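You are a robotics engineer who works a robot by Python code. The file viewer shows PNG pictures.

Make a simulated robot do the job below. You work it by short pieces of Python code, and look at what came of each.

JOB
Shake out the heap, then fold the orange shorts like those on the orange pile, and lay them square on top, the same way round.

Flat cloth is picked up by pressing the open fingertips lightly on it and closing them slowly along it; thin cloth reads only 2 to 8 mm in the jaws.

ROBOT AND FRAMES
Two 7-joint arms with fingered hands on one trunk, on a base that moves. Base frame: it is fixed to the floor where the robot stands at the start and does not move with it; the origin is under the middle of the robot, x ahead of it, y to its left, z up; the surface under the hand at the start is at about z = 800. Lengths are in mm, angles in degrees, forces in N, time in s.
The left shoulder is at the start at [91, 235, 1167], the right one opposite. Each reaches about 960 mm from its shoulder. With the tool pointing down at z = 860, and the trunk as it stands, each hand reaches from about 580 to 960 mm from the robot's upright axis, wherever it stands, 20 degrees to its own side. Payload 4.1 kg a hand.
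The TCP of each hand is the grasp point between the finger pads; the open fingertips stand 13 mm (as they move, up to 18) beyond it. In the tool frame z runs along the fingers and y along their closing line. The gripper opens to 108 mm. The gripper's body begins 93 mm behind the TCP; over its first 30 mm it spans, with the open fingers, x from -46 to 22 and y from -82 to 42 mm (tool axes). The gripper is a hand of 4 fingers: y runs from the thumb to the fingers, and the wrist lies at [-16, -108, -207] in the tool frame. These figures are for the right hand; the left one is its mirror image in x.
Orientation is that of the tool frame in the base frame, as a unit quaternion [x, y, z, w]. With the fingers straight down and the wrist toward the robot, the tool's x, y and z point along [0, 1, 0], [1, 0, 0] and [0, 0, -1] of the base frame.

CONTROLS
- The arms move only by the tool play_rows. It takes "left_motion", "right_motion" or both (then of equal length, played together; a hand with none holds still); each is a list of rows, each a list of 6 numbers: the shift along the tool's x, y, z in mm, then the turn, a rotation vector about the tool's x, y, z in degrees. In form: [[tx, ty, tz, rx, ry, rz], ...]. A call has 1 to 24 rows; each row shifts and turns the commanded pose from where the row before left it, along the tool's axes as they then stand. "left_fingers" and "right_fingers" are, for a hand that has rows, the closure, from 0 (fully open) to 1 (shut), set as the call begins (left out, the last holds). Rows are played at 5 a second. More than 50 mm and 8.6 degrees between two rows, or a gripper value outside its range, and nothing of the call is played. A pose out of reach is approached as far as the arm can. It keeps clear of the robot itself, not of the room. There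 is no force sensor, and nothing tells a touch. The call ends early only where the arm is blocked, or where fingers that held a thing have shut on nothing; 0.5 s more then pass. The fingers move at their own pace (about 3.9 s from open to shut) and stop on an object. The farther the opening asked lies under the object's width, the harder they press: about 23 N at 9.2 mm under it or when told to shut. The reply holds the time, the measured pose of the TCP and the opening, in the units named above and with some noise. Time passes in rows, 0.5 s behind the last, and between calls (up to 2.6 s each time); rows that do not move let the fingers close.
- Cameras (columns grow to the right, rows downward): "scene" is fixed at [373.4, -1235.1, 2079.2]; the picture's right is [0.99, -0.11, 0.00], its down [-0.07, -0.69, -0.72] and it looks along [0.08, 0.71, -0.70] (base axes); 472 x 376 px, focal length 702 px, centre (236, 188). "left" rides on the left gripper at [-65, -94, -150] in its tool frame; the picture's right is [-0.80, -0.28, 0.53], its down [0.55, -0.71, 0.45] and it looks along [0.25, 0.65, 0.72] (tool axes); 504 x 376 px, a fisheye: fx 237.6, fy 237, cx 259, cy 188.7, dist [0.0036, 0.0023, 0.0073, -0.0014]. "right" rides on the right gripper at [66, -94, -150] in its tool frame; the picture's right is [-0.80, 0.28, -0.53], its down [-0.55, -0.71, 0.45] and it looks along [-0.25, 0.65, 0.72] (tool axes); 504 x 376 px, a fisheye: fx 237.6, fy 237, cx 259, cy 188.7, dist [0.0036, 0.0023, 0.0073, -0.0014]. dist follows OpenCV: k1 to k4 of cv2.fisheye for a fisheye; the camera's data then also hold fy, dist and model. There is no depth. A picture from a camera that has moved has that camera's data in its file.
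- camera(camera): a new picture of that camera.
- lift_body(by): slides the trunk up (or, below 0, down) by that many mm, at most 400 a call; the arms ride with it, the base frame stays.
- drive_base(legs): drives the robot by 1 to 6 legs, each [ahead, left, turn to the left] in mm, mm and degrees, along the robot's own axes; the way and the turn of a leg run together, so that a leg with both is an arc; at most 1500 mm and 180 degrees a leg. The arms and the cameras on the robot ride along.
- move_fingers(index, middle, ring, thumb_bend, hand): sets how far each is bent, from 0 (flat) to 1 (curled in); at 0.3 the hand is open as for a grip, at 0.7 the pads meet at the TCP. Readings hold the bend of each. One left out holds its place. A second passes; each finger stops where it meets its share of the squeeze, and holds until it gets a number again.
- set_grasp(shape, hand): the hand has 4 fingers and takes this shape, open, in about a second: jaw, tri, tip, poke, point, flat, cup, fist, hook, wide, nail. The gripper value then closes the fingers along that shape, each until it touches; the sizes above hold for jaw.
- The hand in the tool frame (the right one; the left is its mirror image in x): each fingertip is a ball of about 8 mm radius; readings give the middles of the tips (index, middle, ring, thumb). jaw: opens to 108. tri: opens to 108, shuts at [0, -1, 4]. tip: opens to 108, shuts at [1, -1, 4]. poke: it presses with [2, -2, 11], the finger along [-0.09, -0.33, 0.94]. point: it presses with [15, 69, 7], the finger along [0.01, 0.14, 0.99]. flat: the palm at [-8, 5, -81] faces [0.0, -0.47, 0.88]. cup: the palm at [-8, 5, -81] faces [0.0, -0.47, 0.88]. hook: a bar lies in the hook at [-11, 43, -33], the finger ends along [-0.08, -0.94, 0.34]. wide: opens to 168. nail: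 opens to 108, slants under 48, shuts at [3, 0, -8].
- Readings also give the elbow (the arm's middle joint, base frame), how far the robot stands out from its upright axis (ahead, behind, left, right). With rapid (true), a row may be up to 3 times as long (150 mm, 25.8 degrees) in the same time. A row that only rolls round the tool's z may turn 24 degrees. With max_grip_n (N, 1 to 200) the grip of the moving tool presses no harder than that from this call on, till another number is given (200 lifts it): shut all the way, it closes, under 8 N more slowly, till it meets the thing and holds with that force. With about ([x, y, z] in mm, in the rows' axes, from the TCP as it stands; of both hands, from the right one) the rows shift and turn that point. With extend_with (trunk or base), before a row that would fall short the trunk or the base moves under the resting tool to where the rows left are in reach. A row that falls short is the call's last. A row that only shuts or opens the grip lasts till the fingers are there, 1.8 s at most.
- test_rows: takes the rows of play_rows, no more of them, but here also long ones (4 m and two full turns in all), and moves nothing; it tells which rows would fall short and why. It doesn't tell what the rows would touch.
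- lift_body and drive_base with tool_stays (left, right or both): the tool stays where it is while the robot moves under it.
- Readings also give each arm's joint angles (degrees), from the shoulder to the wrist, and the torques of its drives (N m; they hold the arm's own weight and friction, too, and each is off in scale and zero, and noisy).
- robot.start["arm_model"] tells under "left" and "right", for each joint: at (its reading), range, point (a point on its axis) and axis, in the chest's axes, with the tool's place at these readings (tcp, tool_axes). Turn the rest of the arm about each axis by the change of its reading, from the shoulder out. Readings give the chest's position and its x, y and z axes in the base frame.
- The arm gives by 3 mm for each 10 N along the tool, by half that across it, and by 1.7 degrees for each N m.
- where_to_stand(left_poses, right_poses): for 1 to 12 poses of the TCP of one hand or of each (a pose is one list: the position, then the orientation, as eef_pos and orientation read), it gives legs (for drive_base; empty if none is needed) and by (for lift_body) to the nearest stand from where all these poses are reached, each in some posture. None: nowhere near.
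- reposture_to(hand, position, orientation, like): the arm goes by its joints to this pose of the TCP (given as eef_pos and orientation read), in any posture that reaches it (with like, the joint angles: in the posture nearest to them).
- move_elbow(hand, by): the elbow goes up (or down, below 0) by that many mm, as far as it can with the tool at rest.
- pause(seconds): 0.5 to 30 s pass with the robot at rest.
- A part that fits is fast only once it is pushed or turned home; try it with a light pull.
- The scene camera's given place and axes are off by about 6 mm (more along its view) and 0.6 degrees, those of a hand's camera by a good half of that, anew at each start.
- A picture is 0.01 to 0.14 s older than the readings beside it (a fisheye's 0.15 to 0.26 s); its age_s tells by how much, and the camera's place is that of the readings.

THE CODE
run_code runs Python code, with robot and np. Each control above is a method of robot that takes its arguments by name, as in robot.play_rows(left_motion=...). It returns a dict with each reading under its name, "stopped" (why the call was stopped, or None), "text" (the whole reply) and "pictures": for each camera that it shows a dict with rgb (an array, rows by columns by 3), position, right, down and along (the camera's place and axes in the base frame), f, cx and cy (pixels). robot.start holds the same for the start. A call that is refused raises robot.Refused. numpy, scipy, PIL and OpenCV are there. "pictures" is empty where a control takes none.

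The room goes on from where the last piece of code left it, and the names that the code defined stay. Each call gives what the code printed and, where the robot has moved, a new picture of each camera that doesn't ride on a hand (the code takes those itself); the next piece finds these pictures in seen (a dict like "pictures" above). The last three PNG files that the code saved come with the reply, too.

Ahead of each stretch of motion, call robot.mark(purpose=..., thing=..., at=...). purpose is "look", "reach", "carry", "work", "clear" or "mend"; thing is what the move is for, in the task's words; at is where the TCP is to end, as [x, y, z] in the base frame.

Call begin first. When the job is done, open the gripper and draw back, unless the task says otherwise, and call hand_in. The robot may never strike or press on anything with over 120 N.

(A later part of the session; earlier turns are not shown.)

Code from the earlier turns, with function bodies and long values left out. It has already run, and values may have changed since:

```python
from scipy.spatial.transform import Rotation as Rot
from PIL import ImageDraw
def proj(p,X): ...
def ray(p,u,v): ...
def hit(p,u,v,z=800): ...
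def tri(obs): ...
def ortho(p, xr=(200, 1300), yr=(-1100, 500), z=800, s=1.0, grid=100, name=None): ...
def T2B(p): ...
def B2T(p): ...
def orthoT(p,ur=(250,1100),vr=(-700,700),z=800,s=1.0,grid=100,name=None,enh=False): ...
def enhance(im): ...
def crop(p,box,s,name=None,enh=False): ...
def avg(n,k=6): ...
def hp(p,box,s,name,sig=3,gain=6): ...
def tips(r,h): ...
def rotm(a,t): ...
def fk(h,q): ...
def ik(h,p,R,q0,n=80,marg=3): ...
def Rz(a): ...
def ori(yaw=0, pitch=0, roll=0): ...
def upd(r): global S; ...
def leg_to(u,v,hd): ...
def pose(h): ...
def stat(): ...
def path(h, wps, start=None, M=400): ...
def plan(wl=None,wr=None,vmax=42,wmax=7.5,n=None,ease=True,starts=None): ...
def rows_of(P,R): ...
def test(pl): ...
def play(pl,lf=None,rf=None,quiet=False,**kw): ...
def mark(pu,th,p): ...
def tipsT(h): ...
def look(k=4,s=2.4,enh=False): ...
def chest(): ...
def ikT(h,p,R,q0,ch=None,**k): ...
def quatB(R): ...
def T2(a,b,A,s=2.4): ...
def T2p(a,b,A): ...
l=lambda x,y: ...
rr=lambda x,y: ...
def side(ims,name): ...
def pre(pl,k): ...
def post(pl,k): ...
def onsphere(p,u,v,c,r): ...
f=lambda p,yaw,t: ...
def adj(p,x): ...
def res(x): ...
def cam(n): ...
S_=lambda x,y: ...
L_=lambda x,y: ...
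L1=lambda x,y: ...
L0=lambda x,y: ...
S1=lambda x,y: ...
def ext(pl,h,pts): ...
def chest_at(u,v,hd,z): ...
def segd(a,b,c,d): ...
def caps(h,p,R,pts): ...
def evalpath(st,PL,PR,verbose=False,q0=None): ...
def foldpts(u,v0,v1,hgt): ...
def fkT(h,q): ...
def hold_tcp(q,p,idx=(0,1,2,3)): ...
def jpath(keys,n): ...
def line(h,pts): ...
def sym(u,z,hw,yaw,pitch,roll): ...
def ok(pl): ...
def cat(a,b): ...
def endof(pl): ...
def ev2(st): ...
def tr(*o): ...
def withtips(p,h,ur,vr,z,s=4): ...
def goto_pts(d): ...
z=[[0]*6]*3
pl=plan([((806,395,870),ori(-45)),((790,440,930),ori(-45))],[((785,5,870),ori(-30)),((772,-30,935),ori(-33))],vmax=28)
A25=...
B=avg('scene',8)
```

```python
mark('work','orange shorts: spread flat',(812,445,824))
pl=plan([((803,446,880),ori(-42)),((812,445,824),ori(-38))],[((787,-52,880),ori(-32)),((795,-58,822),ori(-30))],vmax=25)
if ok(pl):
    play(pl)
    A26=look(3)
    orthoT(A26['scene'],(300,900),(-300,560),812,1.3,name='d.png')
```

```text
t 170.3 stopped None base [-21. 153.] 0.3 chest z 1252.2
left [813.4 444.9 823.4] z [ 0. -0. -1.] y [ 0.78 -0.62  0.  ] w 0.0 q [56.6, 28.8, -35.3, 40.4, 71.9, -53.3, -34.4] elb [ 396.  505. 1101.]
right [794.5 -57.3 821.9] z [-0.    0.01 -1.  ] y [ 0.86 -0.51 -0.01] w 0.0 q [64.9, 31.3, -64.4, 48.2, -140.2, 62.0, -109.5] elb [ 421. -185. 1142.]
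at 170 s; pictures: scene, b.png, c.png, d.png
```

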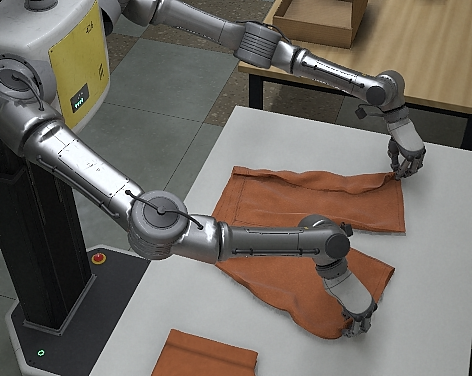

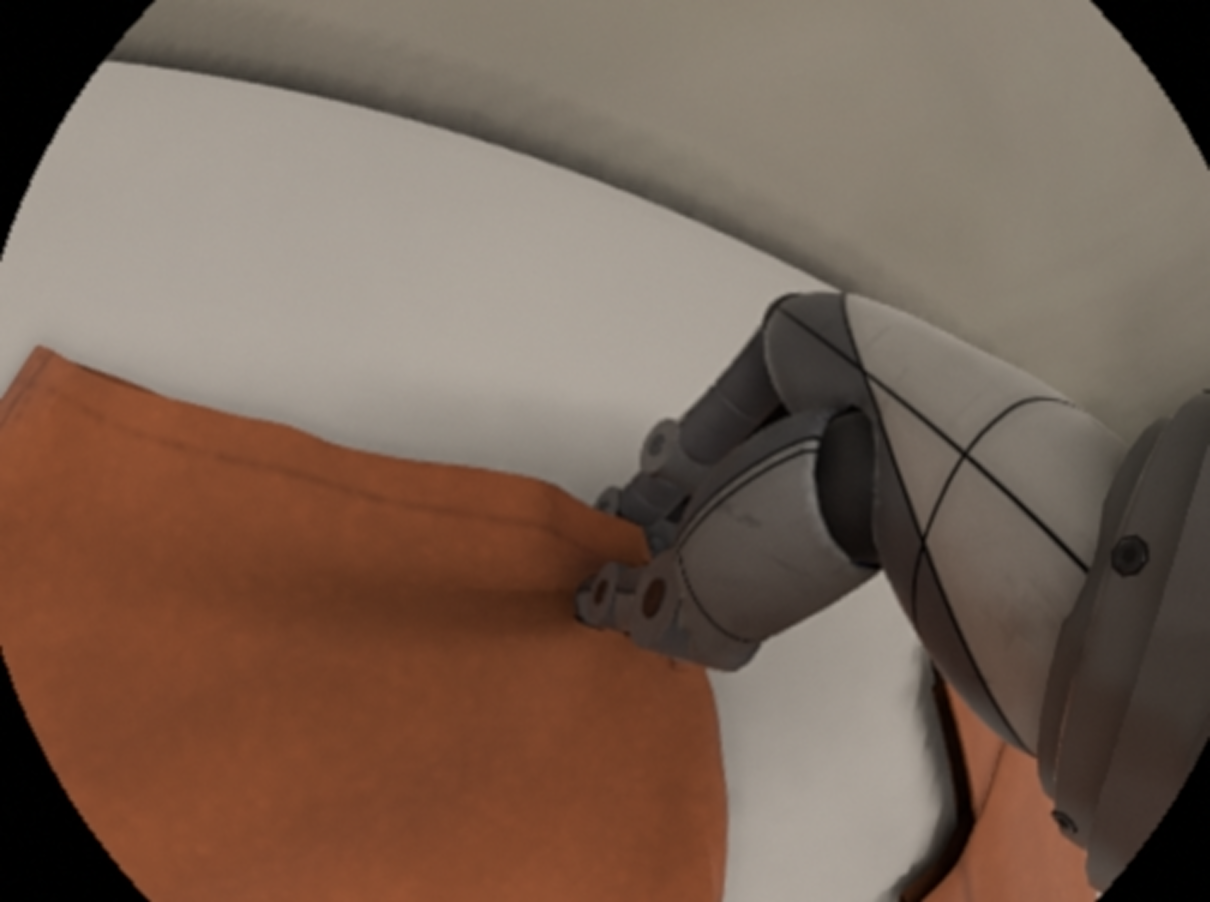

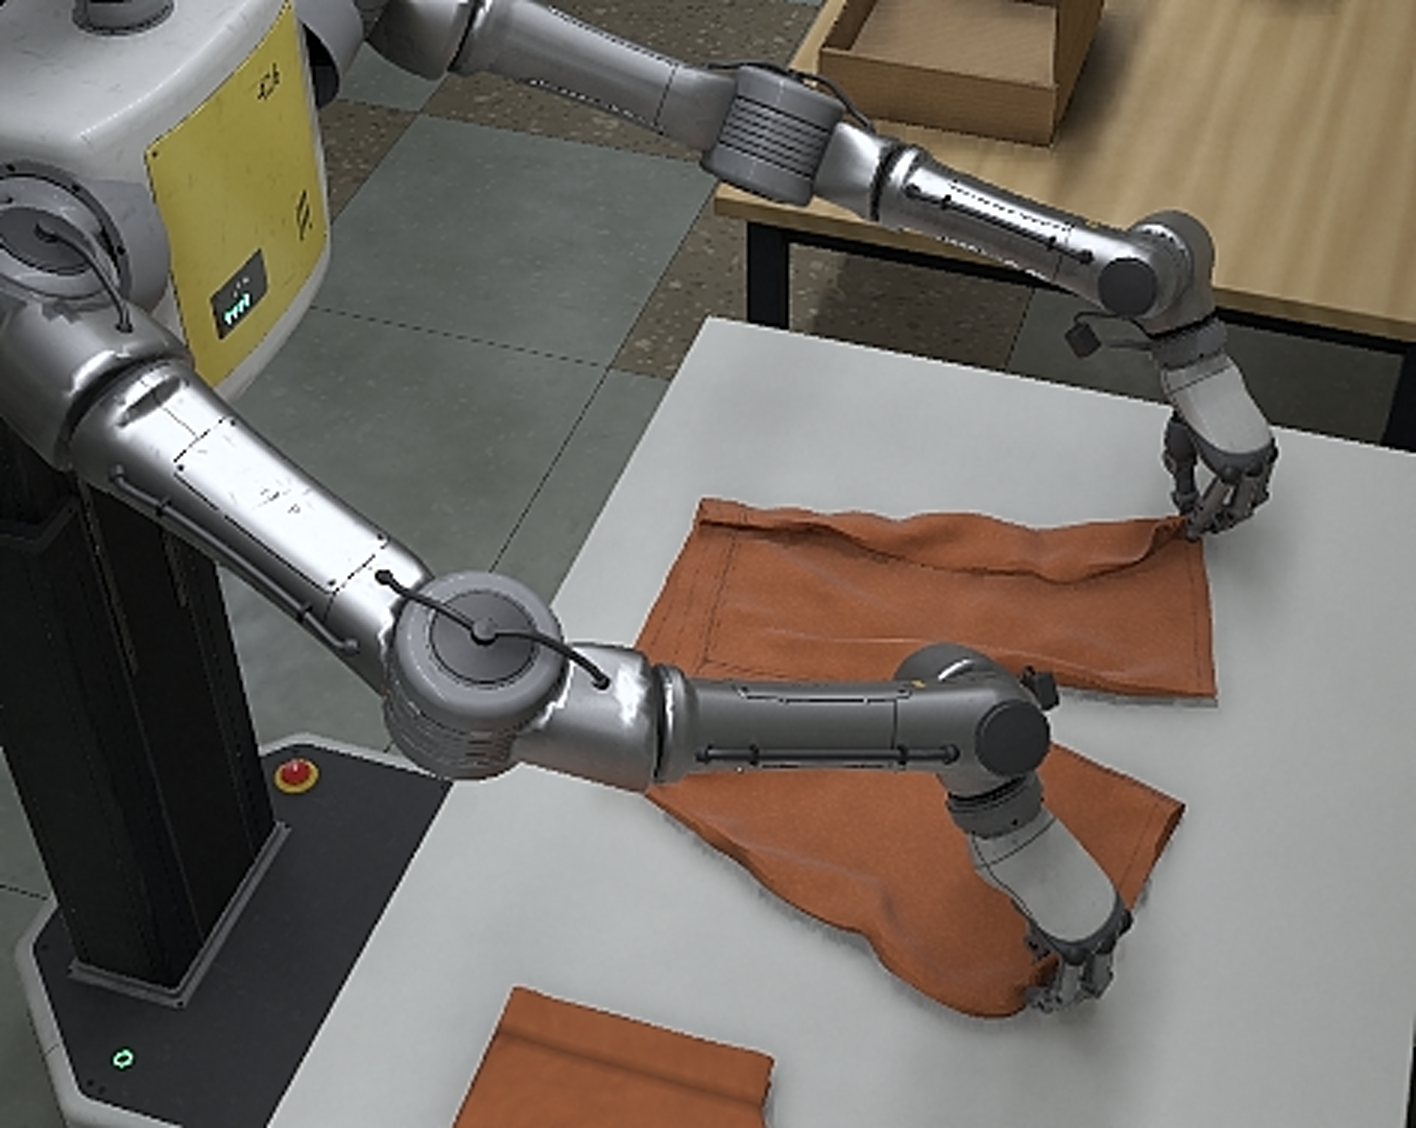

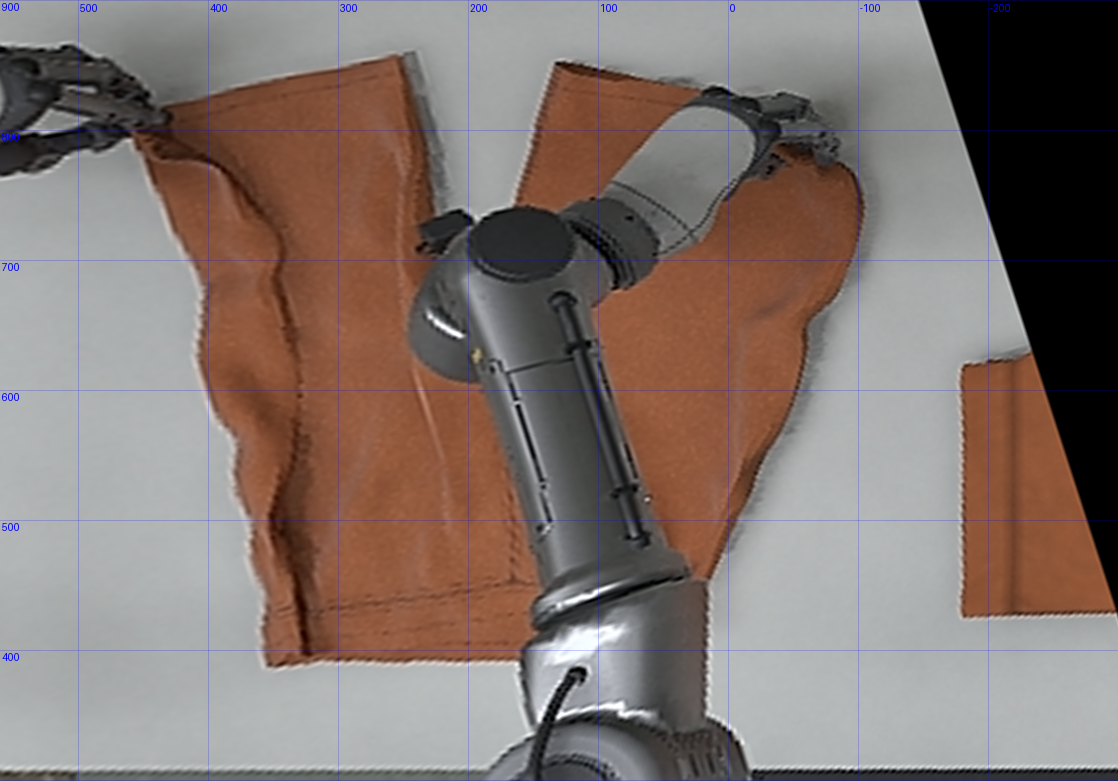

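```python
mark('clear','orange shorts',(812,445,870))
z=[[0]*6]*5
upd(robot.play_rows(left_motion=z,right_motion=z,left_fingers=0.6,right_fingers=0.42))
mark('reach','left side seam of the orange shorts',(625,345,865))
pl=plan([((808,447,865),ori(-40)),((730,400,900),ori(-62)),((625,345,868),ori(-85))],[((792,-60,865),ori(-30)),((700,-50,930),ori(-10)),((540,0,960),ori(15))])
if ok(pl):
    play(pl)
    A27=look(3)
    orthoT(A27['scene'],(300,900),(-300,560),812,1.3,name='b.png')
    crop(A27['left'],(0,0,504,376),2.4,'a.png');crop(A27['right'],(0,0,504,376),2.4,'c.png')
```

```text
t 176.0 stopped None base [-21. 153.] 0.3 chest z 1251.4
left [624.9 343.9 866. ] z [-0.  0. -1.] y [ 0.09 -1.   -0.  ] w 43.2 q [41.9, 42.1, -37.5, 91.7, 84.0, -73.4, -45.7] elb [ 318.  604. 1062.]
right [5.397e+02 4.000e-01 9.590e+02] z [ 0. -0. -1.] y [0.97 0.26 0.  ] w 62.4 q [62.9, 62.7, -65.0, 119.0, -130.2, 66.6, -118.9] elb [ 336. -357. 1223.]
at 176 s; pictures: scene, b.png, a.png, c.png
```

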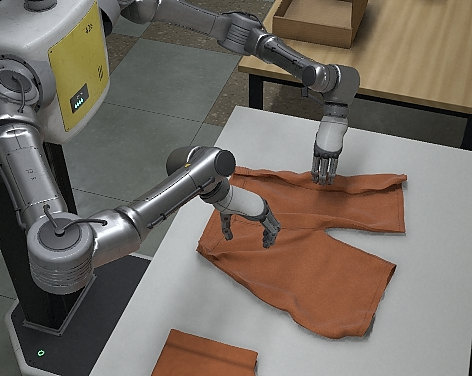

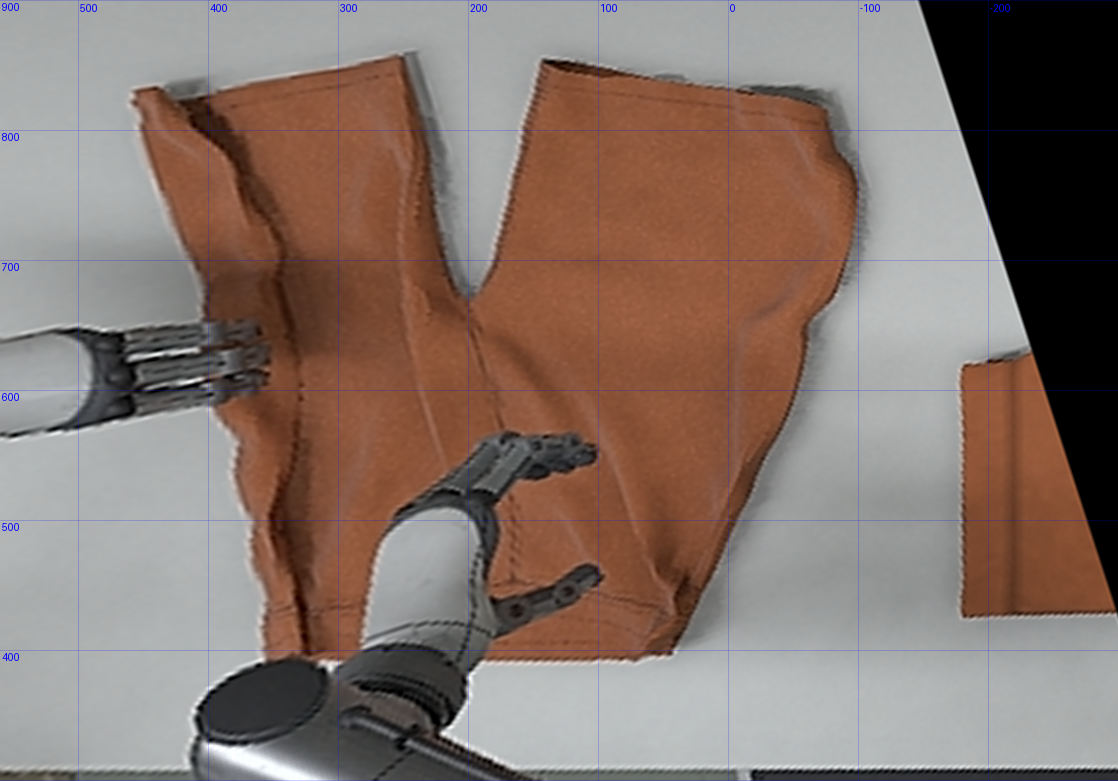

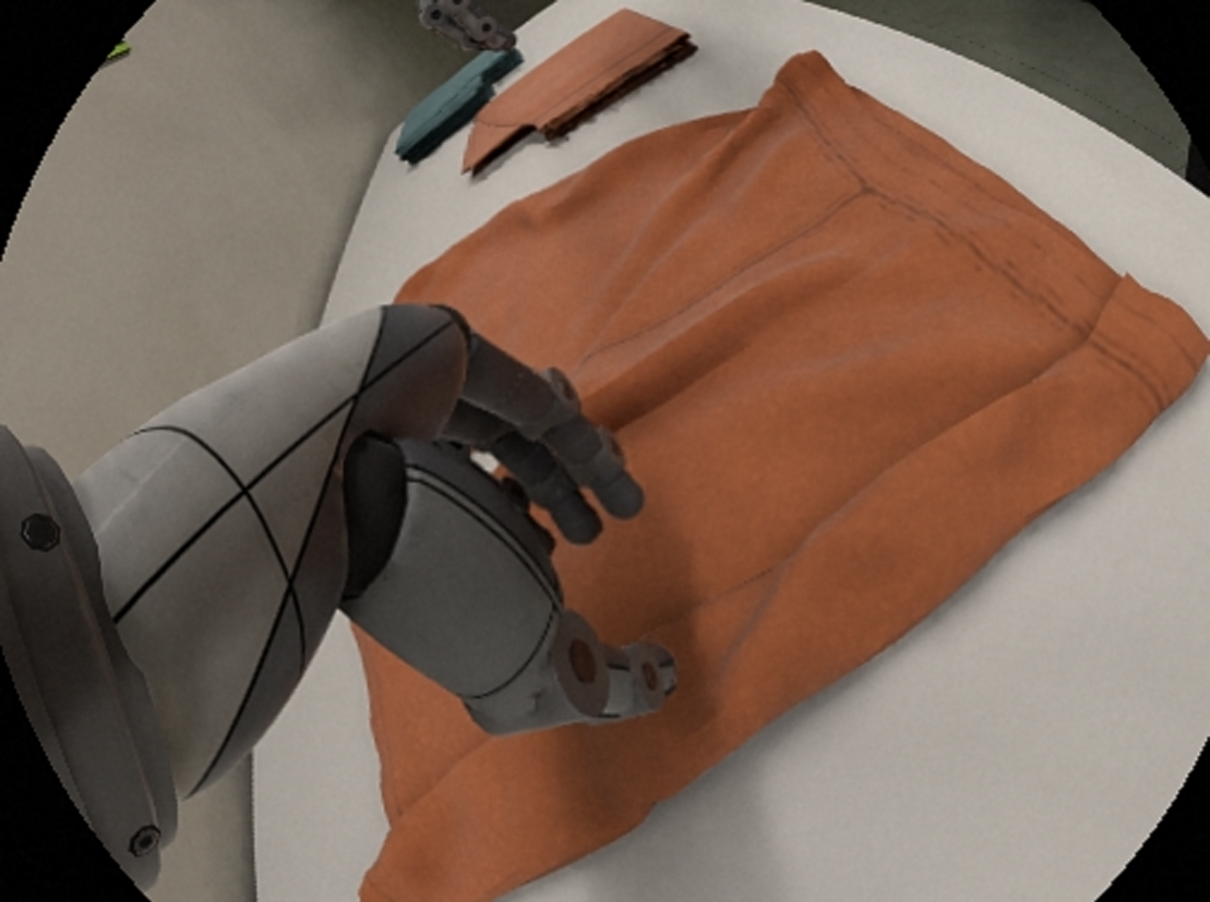

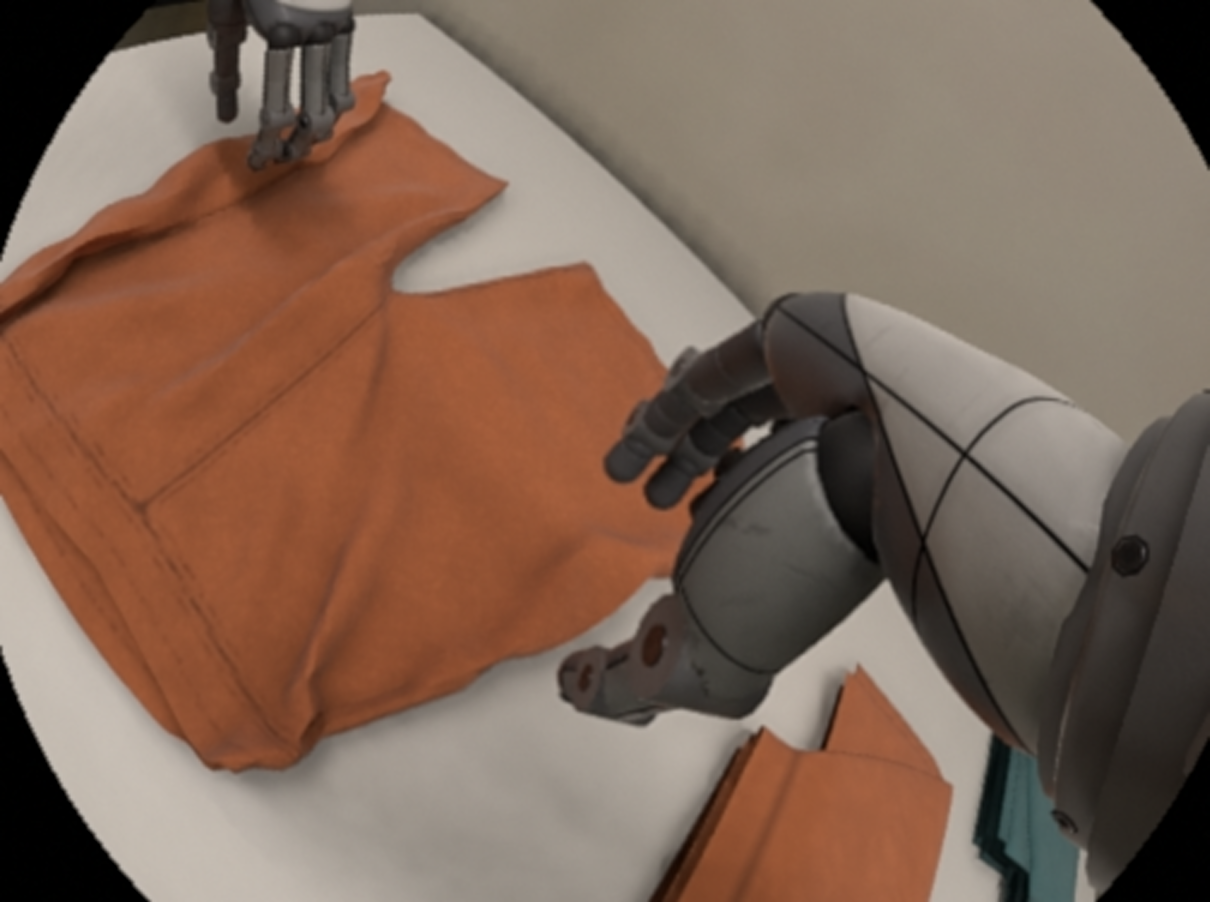

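```python
R_=avg('right',8);L_=avg('left',8);B=avg('scene',8)
crop(R_,(0,90,300,340),4.5,'a.png',True)
orthoT(R_,(360,880),(-140,480),810,1.8,grid=50,name='b.png',enh=True)
crop(B,(185,160,420,345),5.5,'c.png',True)
```

```text
at 176 s; pictures: a.png, b.png, c.png
```

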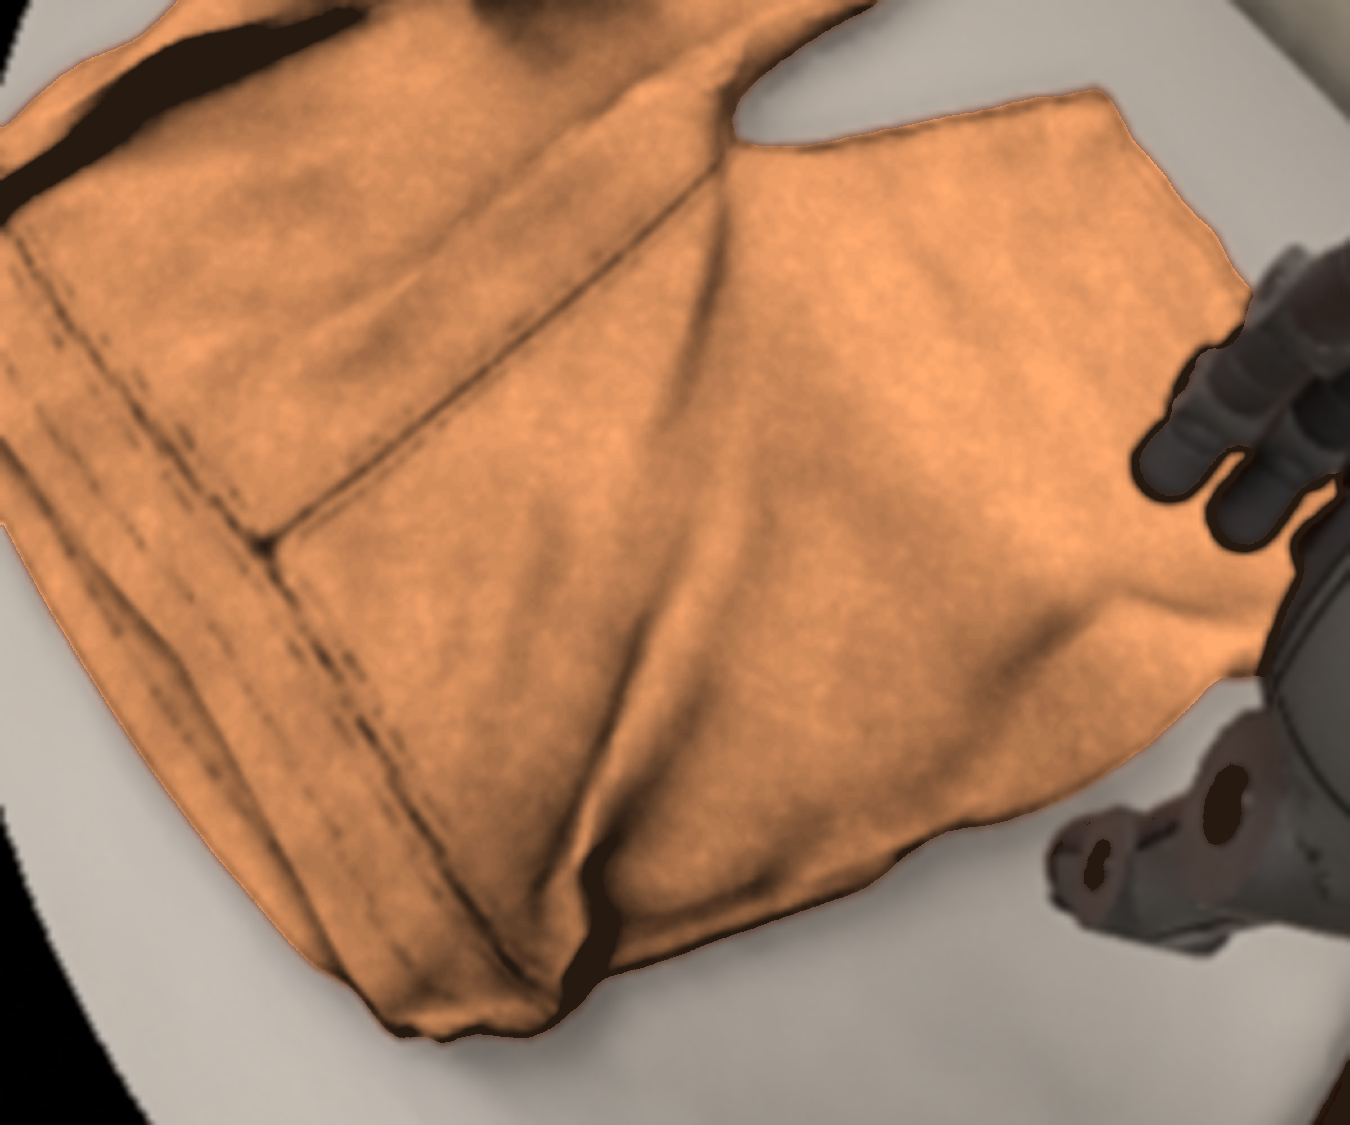

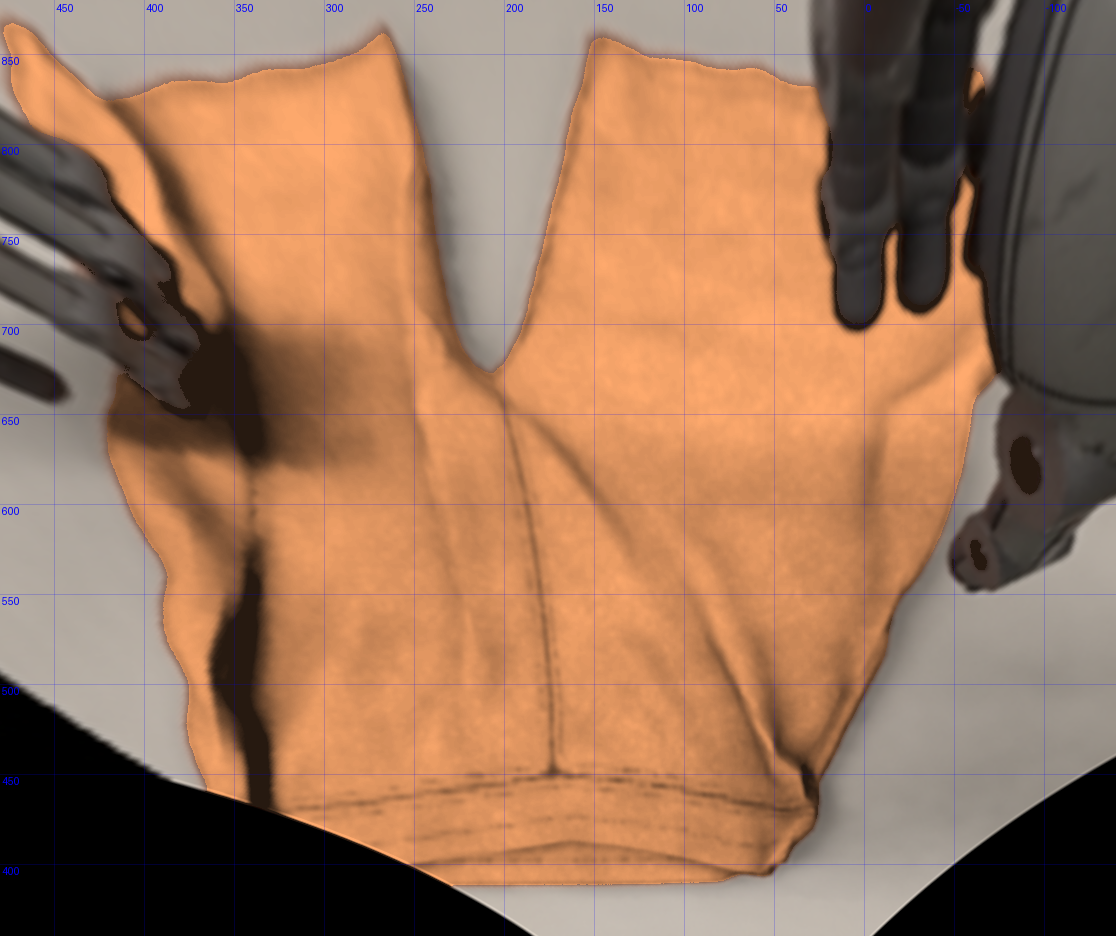

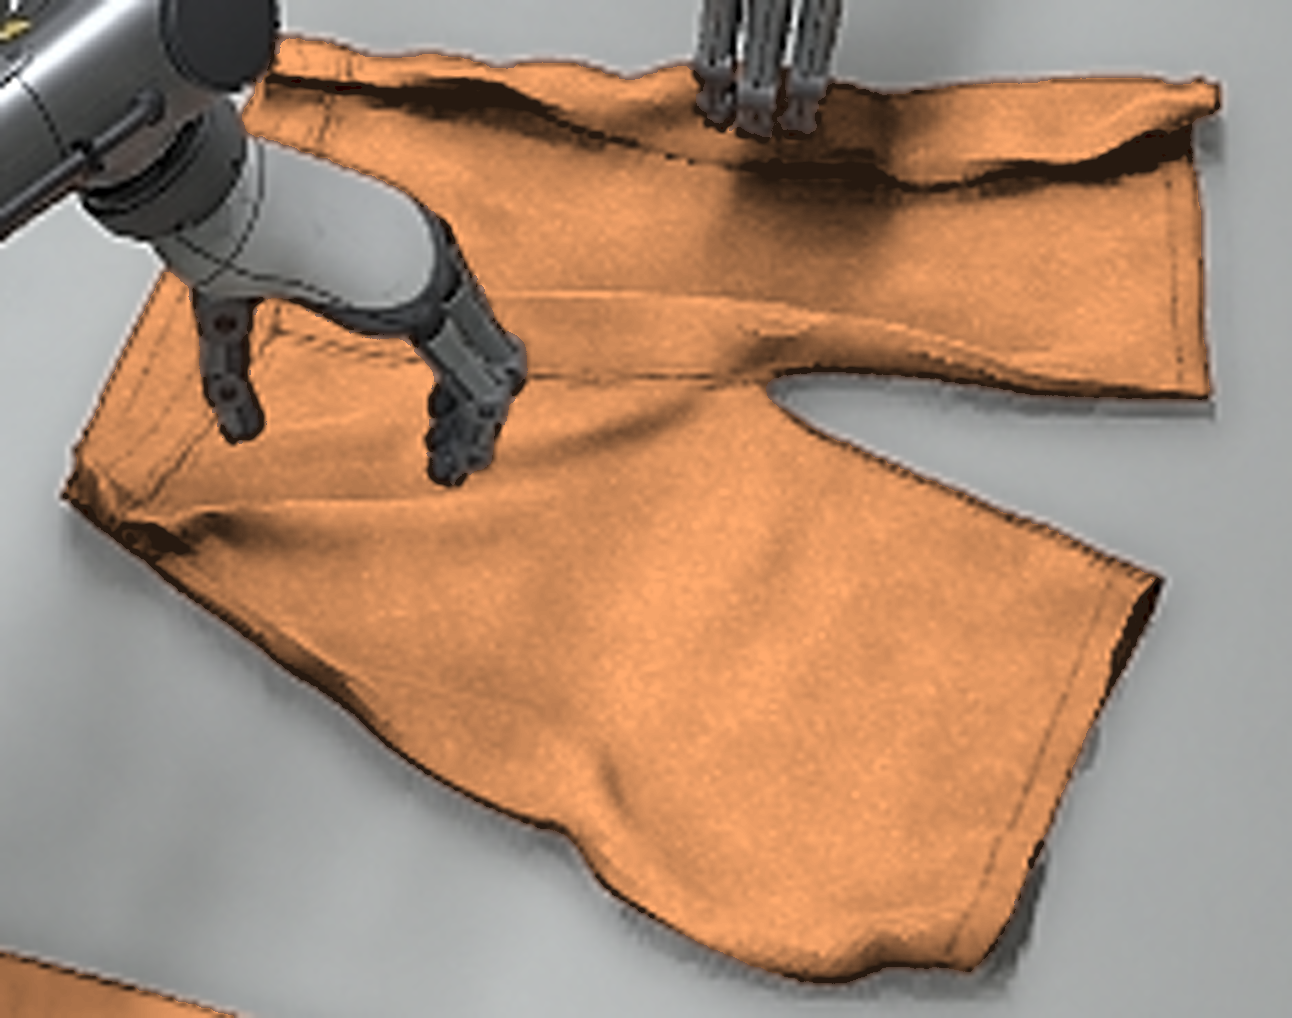

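```python
print(B2T(L_['position']).round(),B2T(R_['position']).round());print(tipsT('left').round())
def wt(p,h,ur,vr,z,s=4,enh=True):
    I=orthoT(p,ur,vr,z,s,grid=20,enh=enh);D=ImageDraw.Draw(I)
    for t in list(tipsT(h))+[pose(h)[0]]:
        c=((vr[1]-t[1])*s,(ur[1]-t[0])*s);D.ellipse([c[0]-8*s,c[1]-8*s,c[0]+8*s,c[1]+8*s],outline=(0,255,0))
    return I
side([wt(p,'left',(480,760),(290,440),812,3) for p in(L_,R_,B)],'a.png')
```

```text
[ 551.  430. 1017.] [ 432.   39. 1109.]
[[619. 315. 862.]
 [637. 315. 862.]
 [655. 316. 866.]
 [625. 374. 863.]]
at 176 s; pictures: a.png
```

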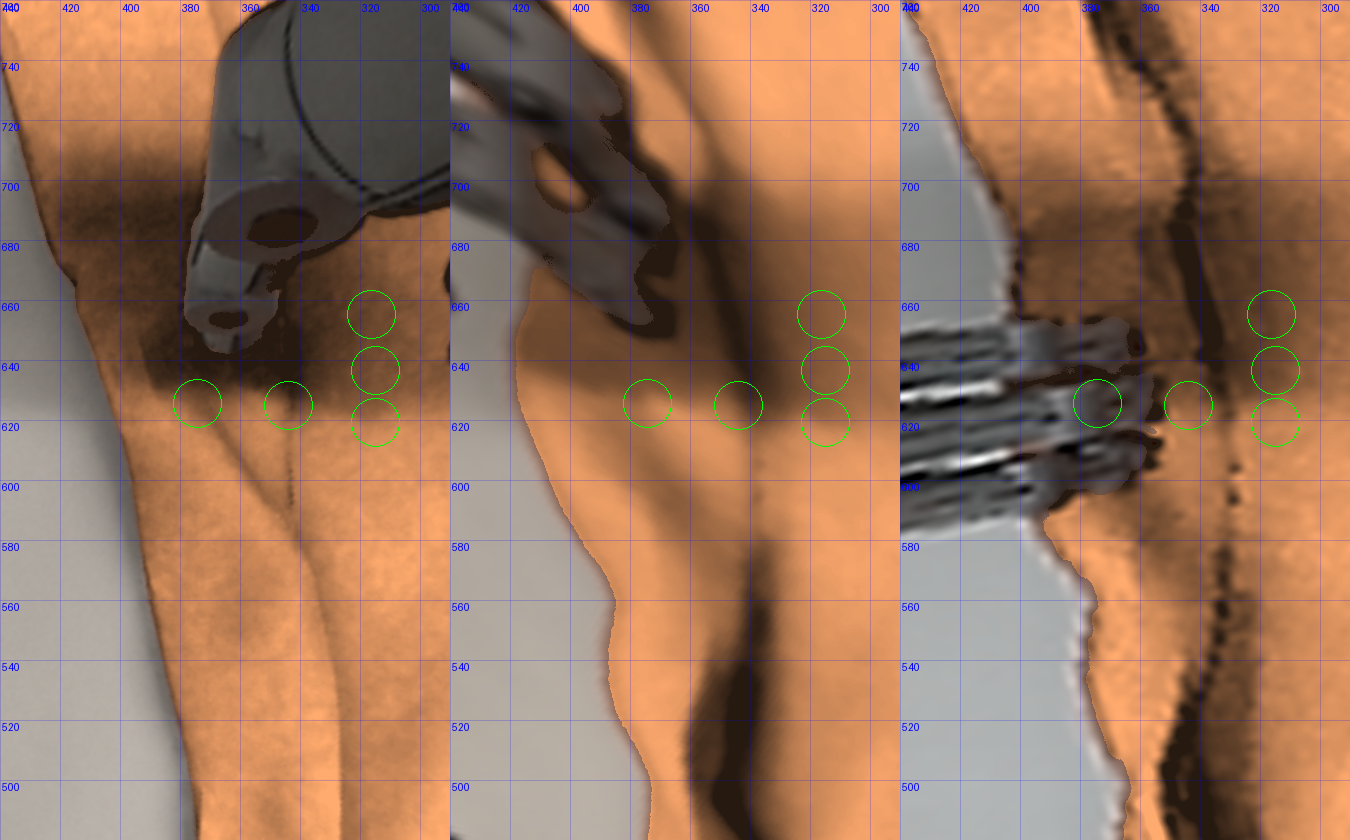

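```python
mark('reach','left side seam of the orange shorts',(625,347,819))
pl=goto_pts({'left':([(625,347,840),(625,347,826),(625,347,818.5)],ori(-85))})
play(pl,quiet=True)
z=[[0]*6]*2
r=upd(robot.play_rows(left_motion=z,left_fingers=1))
mark('work','orange shorts: spread flat',(622,400,885))
pl=plan([((625,355,855),ori(-85)),((622,400,885),ori(-85))],vmax=25)
play(pl)
A28=look(3)
```

```text
t 181.8 stopped None base [-21. 153.] 0.3 chest z 1252.3
left [621.  400.3 884.9] z [-0.  0. -1.] y [ 0.09 -1.   -0.  ] w 0.0 q [40.9, 47.7, -34.7, 91.8, 89.3, -75.4, -50.0] elb [ 303.  635. 1082.]
right [5.396e+02 6.000e-01 9.590e+02] z [ 0. -0. -1.] y [0.97 0.26 0.  ] w 62.4 q [61.7, 62.4, -63.6, 118.9, -130.4, 67.2, -119.6] elb [ 334. -358. 1218.]
at 182 s; pictures: scene, a.png, b.png, c.png
```

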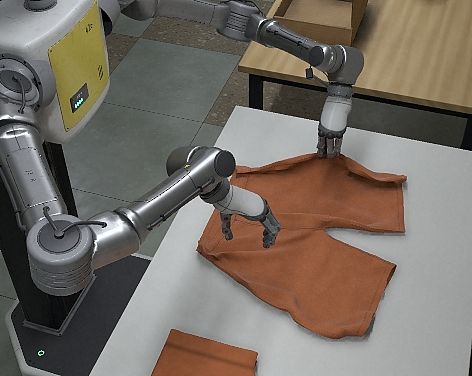

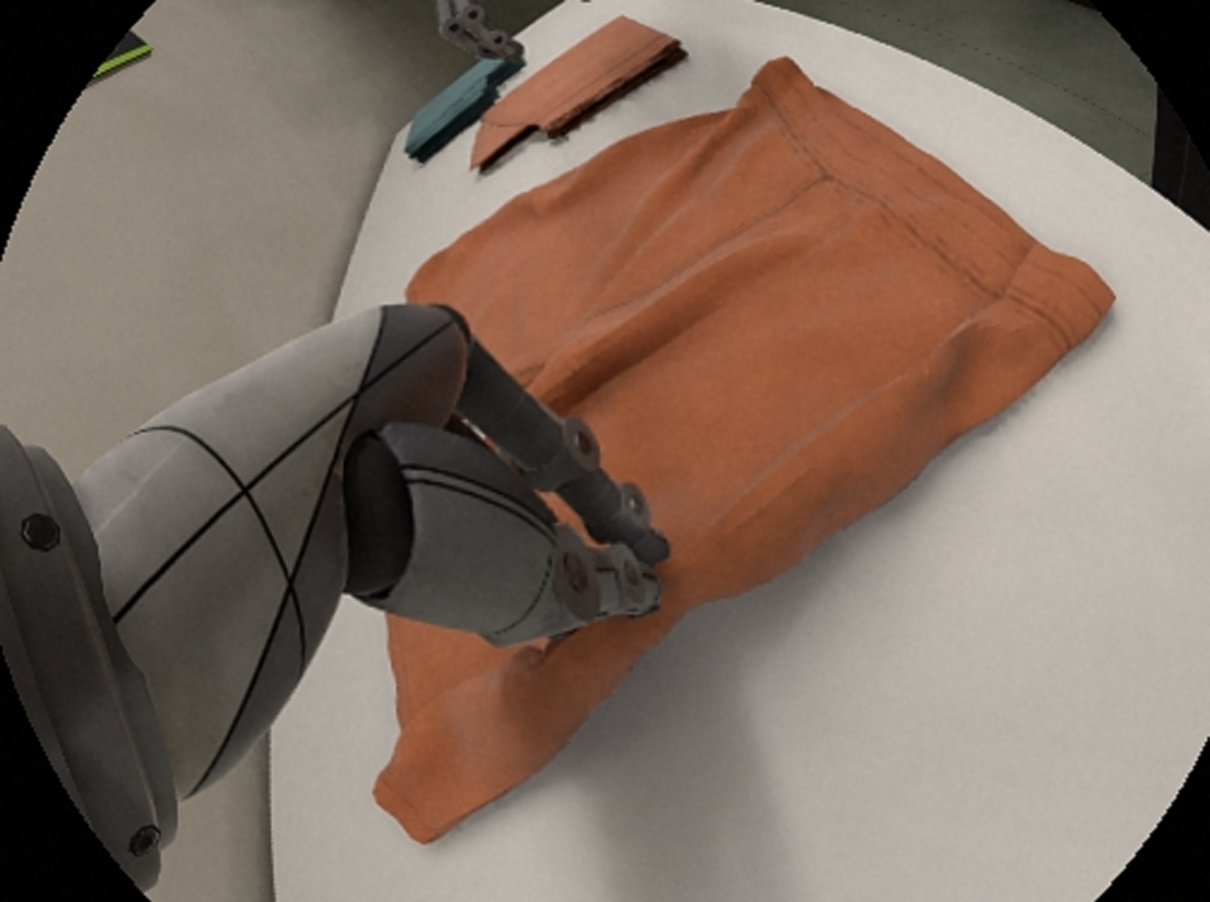

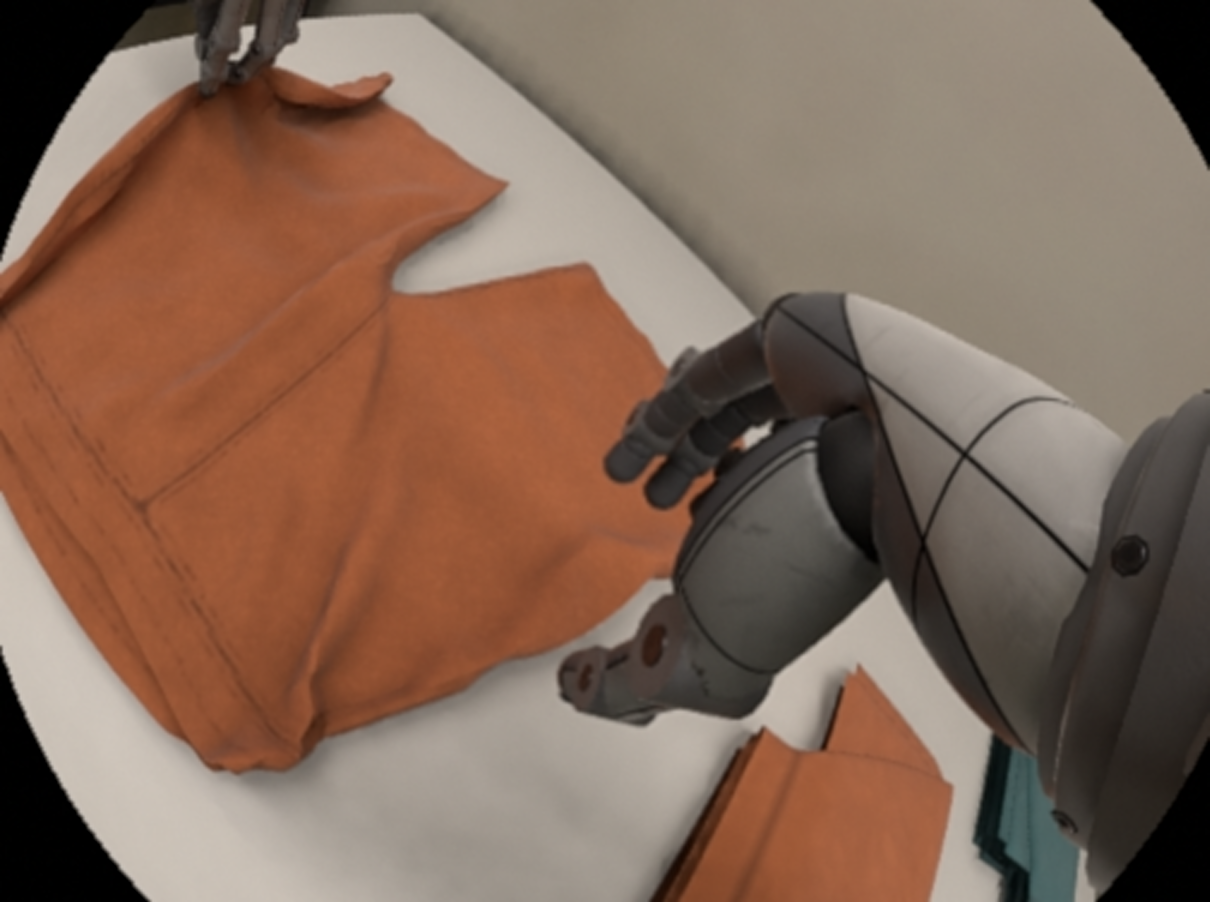

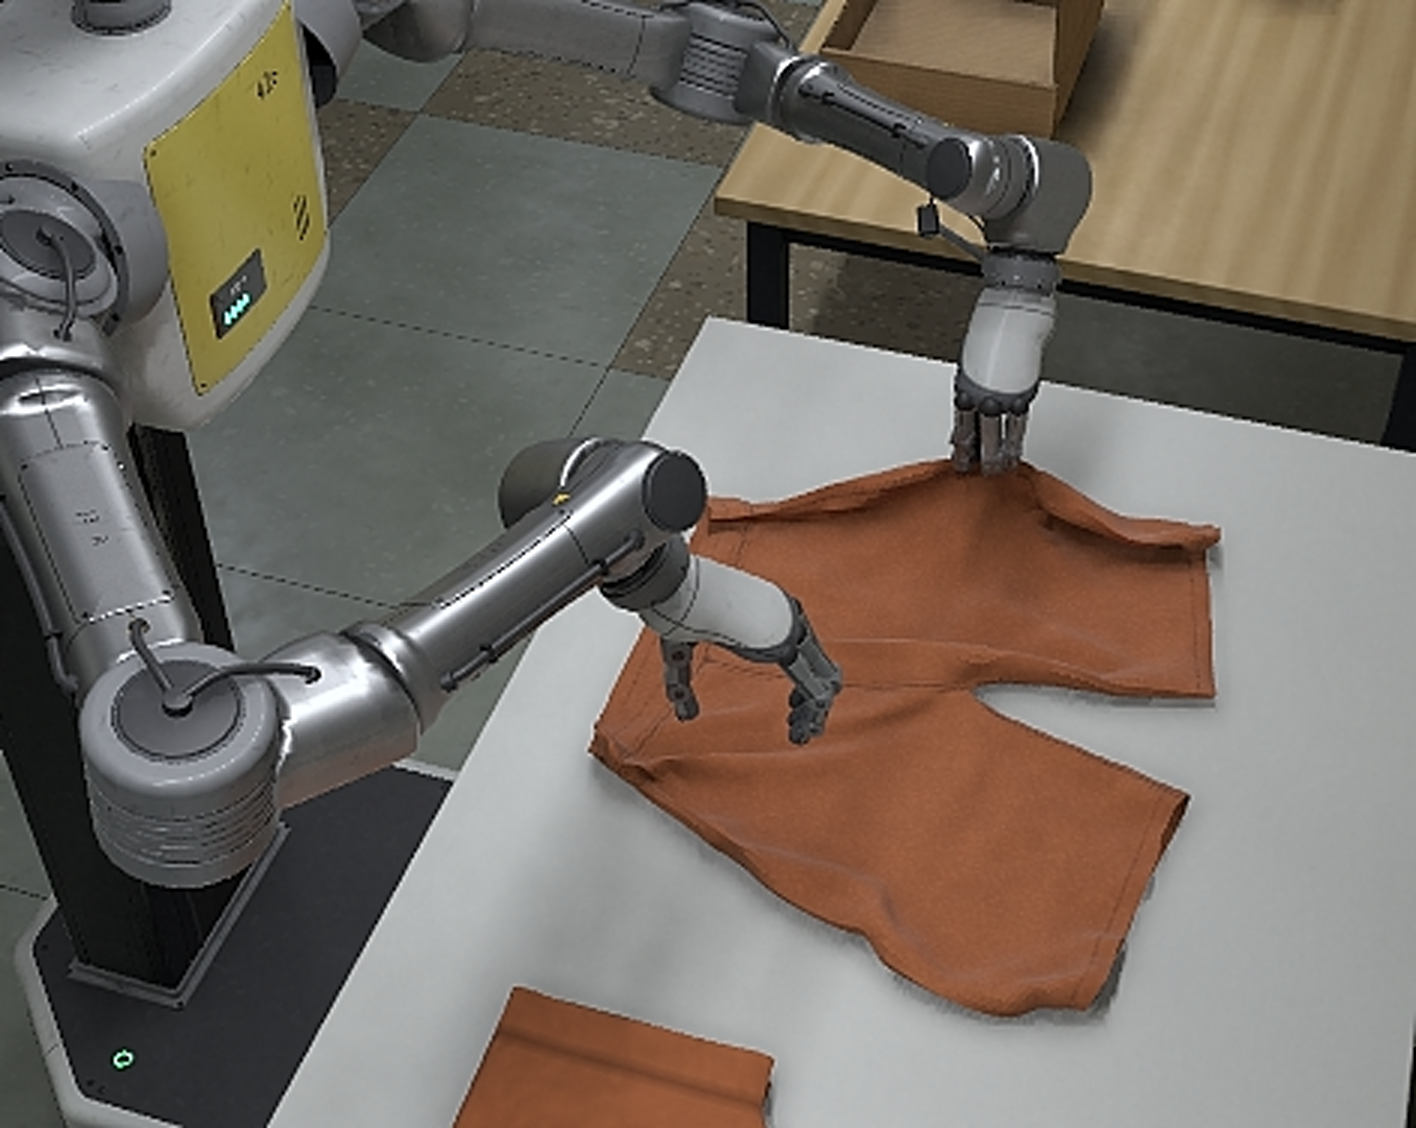

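```python
mark('work','orange shorts: spread flat',(618,500,835))
pl=plan([((620,455,875),ori(-85)),((618,500,835),ori(-85))],vmax=25)
if ok(pl):
    play(pl)
    A29=look(3)
    orthoT(A29['scene'],(300,900),(-300,600),810,1.3,name='d.png')
```

```text
t 183.7 stopped None base [-21. 153.] 0.3 chest z 1252.3
left [618.8 499.8 835.1] z [ 0.01  0.   -1.  ] y [ 0.08 -1.   -0.  ] w 0.0 q [37.2, 50.3, -31.8, 79.7, 93.6, -76.9, -67.1] elb [ 281.  652. 1079.]
right [5.396e+02 6.000e-01 9.590e+02] z [ 0. -0. -1.] y [0.97 0.26 0.  ] w 62.4 q [61.7, 62.4, -63.6, 118.9, -130.4, 67.2, -119.6] elb [ 334. -358. 1218.]
at 184 s; pictures: scene, b.png, c.png, d.png
```

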